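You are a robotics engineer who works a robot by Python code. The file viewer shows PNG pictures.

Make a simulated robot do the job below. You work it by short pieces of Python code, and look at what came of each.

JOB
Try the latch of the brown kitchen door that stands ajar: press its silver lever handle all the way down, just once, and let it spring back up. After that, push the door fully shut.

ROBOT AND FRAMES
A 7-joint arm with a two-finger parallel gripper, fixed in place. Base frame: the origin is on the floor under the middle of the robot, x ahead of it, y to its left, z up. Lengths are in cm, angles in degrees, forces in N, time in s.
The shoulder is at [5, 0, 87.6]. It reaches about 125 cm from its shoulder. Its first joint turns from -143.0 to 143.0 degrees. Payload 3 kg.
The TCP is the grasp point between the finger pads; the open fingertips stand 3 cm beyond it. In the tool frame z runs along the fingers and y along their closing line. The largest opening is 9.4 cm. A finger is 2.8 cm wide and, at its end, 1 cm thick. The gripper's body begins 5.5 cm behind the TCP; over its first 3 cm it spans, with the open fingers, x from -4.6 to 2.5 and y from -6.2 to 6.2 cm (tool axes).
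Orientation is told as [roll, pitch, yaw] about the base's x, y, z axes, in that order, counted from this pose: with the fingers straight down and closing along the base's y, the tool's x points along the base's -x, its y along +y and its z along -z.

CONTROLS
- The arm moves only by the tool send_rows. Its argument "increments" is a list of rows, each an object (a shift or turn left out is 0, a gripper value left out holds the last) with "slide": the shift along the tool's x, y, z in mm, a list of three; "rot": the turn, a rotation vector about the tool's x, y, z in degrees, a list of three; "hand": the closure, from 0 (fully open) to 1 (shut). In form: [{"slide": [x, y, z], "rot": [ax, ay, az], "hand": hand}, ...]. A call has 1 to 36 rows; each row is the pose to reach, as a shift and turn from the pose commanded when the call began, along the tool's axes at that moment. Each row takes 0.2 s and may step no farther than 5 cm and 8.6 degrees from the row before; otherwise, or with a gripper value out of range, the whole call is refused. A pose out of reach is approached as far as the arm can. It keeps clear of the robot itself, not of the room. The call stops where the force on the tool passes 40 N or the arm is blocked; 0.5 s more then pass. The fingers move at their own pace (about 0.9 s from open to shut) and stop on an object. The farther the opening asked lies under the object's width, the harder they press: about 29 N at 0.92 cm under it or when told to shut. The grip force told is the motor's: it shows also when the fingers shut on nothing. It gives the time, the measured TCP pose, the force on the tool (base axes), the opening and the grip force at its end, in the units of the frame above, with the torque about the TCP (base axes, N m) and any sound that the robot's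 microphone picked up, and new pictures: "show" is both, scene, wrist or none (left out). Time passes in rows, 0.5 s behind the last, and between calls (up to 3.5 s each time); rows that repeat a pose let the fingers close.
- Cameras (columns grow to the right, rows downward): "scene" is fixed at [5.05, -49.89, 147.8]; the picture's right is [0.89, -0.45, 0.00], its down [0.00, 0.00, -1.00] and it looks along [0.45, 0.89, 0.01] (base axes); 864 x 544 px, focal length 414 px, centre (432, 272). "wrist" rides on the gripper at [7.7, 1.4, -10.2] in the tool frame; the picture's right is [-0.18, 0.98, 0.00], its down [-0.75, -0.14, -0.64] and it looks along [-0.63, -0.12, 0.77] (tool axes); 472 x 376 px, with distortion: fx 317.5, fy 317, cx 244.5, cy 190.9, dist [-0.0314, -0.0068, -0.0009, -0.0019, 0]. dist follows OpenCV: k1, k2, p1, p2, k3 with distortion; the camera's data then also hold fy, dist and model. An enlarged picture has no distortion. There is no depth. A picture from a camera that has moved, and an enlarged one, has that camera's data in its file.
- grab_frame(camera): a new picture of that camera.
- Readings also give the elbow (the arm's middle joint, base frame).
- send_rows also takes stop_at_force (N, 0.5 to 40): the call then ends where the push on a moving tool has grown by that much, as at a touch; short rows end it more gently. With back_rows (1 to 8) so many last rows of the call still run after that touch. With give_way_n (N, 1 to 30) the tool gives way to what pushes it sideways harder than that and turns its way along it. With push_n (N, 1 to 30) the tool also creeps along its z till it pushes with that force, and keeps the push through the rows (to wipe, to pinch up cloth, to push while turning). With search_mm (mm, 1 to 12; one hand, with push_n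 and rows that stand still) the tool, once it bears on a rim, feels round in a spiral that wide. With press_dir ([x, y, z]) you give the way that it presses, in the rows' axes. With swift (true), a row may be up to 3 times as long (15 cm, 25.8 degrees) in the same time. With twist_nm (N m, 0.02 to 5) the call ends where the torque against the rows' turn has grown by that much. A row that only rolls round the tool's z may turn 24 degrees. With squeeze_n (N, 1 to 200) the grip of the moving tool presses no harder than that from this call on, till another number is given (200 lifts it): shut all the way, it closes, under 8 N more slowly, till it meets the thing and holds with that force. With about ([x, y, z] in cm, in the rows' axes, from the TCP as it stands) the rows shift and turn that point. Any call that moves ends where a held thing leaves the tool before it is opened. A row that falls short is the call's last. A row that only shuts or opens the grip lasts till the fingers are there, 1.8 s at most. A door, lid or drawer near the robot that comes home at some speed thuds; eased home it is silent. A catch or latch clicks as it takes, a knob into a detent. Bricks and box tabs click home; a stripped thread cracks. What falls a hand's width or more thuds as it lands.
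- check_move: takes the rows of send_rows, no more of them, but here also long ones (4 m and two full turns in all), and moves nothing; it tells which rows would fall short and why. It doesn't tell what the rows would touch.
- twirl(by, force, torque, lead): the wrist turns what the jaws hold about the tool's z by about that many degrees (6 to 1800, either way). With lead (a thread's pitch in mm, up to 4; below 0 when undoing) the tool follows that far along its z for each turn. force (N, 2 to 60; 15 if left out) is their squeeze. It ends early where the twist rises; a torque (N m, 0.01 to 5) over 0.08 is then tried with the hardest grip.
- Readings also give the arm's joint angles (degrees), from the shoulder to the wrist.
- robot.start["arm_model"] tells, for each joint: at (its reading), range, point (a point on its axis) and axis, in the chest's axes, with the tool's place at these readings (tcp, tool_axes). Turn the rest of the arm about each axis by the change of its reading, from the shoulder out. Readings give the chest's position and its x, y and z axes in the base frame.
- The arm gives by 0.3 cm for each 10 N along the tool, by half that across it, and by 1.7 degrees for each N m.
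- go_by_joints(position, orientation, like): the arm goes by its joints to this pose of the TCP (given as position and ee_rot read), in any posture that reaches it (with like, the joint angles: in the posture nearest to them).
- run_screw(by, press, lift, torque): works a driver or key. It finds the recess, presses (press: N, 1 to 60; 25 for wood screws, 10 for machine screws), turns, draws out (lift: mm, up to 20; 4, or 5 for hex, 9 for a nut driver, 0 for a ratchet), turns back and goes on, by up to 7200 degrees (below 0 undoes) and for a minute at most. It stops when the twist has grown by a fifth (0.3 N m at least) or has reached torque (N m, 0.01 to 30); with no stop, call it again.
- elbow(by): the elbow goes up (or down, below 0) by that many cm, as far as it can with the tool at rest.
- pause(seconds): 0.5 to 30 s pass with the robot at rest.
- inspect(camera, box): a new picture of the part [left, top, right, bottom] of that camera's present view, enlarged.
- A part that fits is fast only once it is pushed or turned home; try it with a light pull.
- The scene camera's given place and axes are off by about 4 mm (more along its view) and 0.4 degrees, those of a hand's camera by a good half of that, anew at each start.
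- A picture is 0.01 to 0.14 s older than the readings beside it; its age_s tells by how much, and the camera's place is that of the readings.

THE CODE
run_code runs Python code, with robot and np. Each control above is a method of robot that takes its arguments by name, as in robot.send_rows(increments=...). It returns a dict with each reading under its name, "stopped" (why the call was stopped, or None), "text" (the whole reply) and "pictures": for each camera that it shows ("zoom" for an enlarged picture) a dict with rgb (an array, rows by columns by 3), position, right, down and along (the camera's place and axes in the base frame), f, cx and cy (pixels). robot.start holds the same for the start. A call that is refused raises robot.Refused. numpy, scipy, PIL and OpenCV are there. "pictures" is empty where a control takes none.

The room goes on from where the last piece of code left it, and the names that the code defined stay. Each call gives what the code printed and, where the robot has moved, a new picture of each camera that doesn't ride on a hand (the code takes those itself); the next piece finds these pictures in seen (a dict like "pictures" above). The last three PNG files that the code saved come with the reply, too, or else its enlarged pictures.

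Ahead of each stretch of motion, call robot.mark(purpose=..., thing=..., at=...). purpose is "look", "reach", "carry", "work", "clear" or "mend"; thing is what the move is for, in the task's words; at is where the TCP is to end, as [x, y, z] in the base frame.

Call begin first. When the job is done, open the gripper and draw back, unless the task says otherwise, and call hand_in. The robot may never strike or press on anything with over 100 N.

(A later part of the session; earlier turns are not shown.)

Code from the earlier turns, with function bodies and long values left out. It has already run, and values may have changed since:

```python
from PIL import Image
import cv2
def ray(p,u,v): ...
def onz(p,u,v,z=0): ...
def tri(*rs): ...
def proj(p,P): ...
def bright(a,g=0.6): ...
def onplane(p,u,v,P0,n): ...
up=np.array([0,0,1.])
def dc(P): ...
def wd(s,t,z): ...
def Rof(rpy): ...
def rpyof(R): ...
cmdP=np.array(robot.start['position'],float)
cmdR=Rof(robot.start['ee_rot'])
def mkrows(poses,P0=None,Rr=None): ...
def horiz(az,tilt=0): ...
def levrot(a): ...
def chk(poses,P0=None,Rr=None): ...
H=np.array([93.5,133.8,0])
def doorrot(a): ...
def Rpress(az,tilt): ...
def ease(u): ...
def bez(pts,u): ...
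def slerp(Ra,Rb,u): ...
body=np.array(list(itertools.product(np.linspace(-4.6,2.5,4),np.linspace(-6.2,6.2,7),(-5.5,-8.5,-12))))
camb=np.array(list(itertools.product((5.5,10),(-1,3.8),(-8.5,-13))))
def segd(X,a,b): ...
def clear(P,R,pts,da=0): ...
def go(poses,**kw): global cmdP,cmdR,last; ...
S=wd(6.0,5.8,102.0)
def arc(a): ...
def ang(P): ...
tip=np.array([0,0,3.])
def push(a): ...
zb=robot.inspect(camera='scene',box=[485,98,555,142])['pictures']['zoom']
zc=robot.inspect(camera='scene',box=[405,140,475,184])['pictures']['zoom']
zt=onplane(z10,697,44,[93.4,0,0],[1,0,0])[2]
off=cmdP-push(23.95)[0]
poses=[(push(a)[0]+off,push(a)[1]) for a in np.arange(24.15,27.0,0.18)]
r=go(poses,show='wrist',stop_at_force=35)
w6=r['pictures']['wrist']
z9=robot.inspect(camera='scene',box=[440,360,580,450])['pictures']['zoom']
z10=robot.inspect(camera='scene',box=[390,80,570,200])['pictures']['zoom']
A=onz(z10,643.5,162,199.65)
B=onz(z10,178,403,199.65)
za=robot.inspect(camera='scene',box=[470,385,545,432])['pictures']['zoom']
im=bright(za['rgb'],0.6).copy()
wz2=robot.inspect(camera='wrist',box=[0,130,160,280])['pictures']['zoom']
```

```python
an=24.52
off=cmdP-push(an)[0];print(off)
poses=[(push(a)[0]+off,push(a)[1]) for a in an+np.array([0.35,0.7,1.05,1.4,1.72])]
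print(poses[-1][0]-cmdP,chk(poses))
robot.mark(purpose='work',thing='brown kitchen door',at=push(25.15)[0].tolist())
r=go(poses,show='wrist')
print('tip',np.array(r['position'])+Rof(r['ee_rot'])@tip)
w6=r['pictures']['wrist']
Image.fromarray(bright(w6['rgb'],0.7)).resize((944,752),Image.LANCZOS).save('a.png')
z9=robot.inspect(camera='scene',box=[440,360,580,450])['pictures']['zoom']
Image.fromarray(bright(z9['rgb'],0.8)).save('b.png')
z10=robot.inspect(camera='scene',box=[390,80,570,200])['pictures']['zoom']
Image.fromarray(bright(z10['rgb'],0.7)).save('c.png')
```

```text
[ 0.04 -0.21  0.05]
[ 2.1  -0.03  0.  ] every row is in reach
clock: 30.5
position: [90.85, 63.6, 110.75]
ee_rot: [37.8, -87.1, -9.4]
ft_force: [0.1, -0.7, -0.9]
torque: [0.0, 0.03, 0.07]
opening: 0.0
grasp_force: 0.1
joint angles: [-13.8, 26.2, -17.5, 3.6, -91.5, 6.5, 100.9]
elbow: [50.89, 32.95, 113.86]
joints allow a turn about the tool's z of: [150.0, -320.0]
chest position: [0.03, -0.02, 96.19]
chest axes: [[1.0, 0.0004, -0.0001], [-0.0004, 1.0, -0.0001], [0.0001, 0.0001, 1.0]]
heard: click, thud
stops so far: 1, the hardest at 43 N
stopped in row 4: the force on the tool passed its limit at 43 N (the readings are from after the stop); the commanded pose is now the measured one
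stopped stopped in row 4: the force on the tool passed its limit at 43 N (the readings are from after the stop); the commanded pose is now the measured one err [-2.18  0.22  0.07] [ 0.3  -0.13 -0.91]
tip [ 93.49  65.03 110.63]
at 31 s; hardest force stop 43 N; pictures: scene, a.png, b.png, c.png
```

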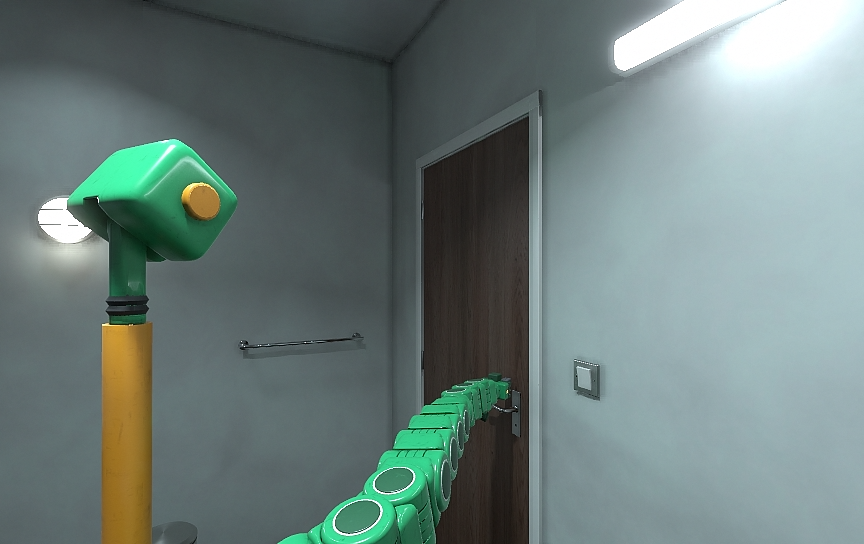

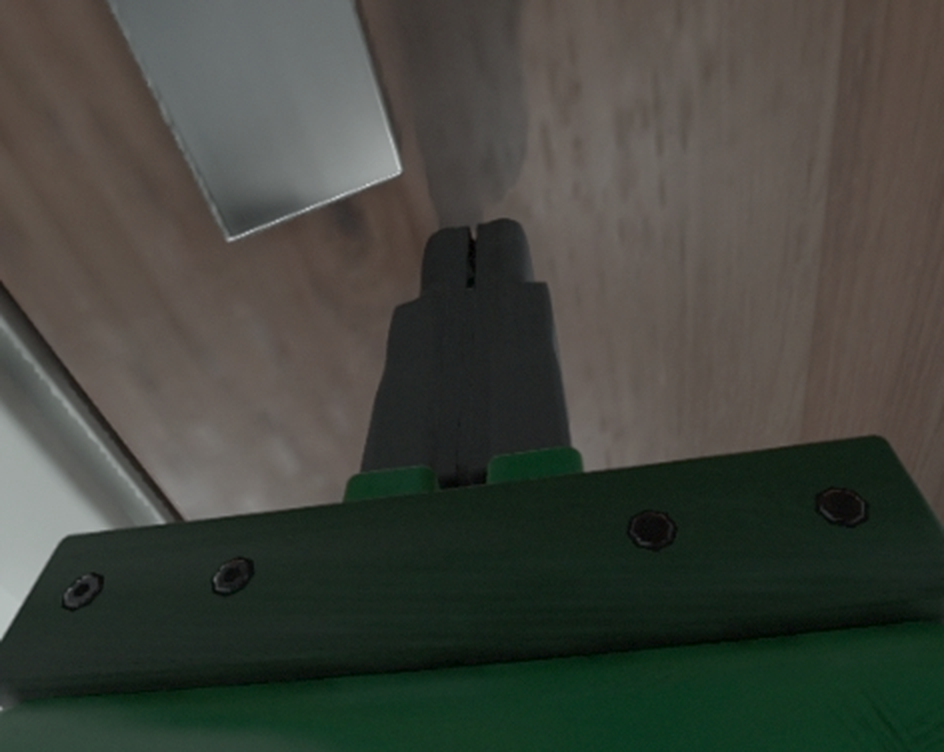

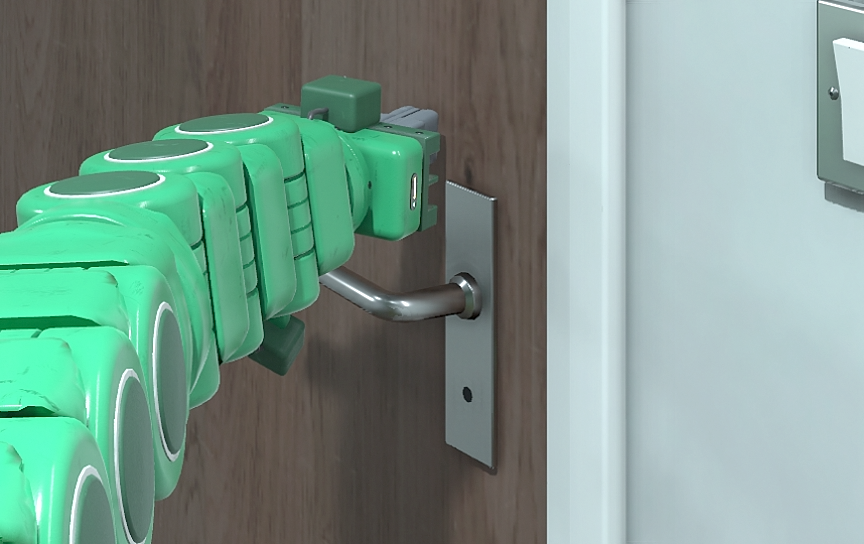

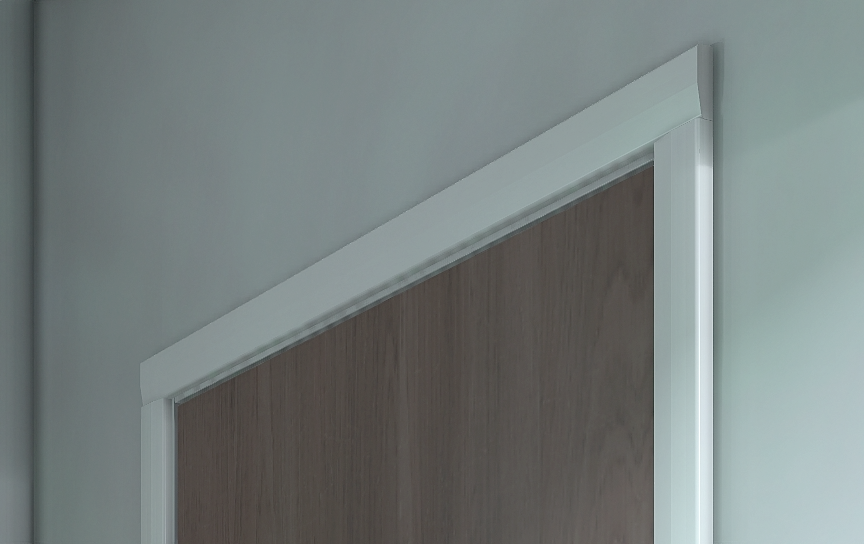

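```python
Pend=cmdP-cmdR[:,2]*19+up*3
N=10
poses=[(cmdP+(Pend-cmdP)*ease(i/N),cmdR,float(np.clip(1-(i-2)/6,0,1)) if i>2 else None) for i in range(1,N+1)]
c=chk(poses);print(c)
if 'every row' in c:
    robot.mark(purpose='clear',thing='brown kitchen door',at=Pend.tolist())
    r=go(poses)
    z9=robot.inspect(camera='scene',box=[440,350,610,450])['pictures']['zoom']
    Image.fromarray(bright(z9['rgb'],0.8)).save('b.png')
    z10=robot.inspect(camera='scene',box=[390,80,570,200])['pictures']['zoom']
    Image.fromarray(bright(z10['rgb'],0.7)).save('c.png')
```

```text
would fall short: row 8, 9, 10 (row 8: joint 3, 7 at its end (1 is at the shoulder); short by 1.8 cm and 0.0 degrees; another posture of the arm reaches the last pose)
at 31 s; pictures: scene
```

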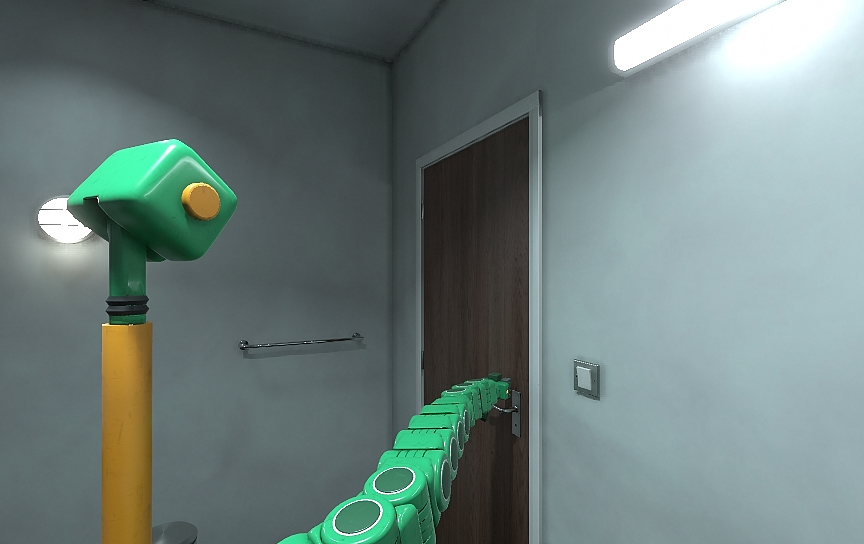

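```python
Pend,Rend=push(9);Pend=Pend+up*1.5
poses=[(cmdP+(Pend-cmdP)*ease(i/N),slerp(cmdR,Rend,ease(i/N)),float(np.clip(1-(i-2)/6,0,1)) if i>2 else None) for i in range(1,N+1)]
c=chk(poses);print(c,Pend)
if 'every row' in c:
    robot.mark(purpose='clear',thing='brown kitchen door',at=Pend.tolist())
    r=go(poses)
    z9=robot.inspect(camera='scene',box=[440,350,610,450])['pictures']['zoom']
    Image.fromarray(bright(z9['rgb'],0.8)).save('b.png')
    z10=robot.inspect(camera='scene',box=[390,80,570,200])['pictures']['zoom']
    Image.fromarray(bright(z10['rgb'],0.7)).save('c.png')
```

```text
every row is in reach [ 72.24  66.76 112.13]
clock: 33.0
position: [72.63, 66.68, 111.82]
ee_rot: [31.3, -87.2, -16.4]
ft_force: [-0.1, 0.4, -0.1]
torque: [0.02, -0.01, 0.0]
opening: 9.41
grasp_force: 0.1
joint angles: [-13.8, 18.9, -30.5, 9.4, -73.5, 15.7, 113.4]
elbow: [33.81, 39.14, 120.36]
joints allow a turn about the tool's z of: [70.0, -300.0]
chest position: [0.03, -0.02, 96.19]
chest axes: [[1.0, 0.0004, -0.0001], [-0.0004, 1.0, -0.0001], [0.0001, 0.0001, 1.0]]
stops so far: 1, the hardest at 43 N
stopped None err [ 0.39 -0.08 -0.31] [-0.08 -0.19  0.25]
at 33 s; pictures: scene, b.png, c.png
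```

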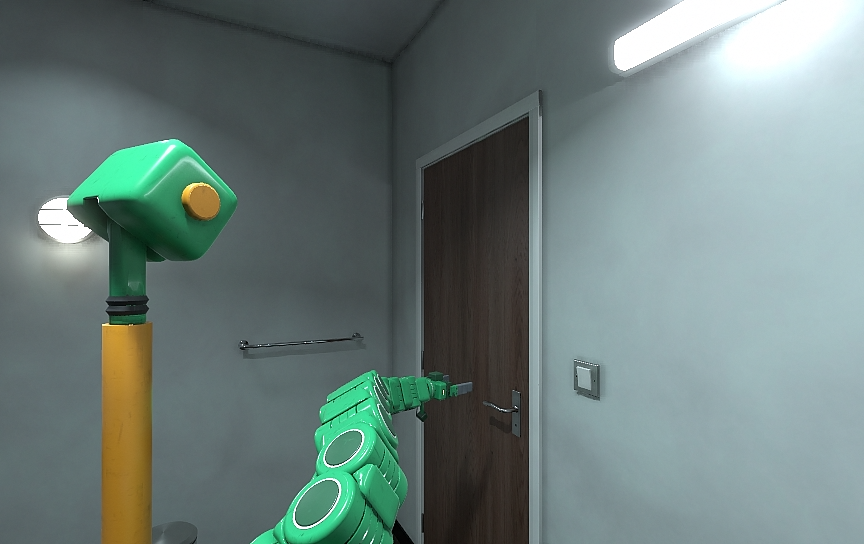

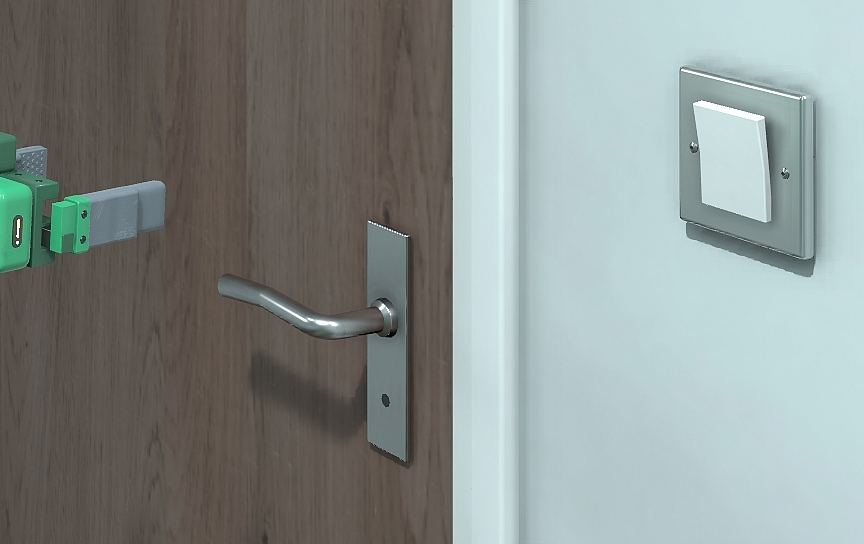

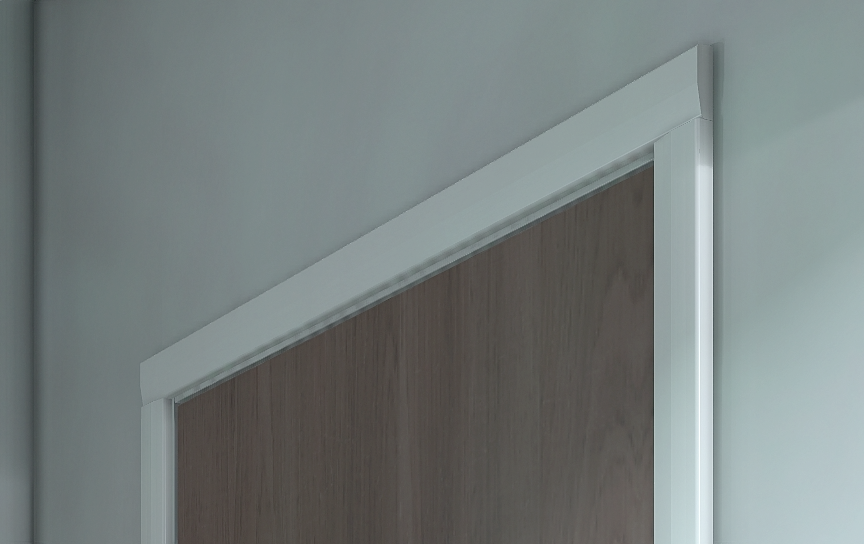

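Request:
hand_in()

```text
Handed in.
```

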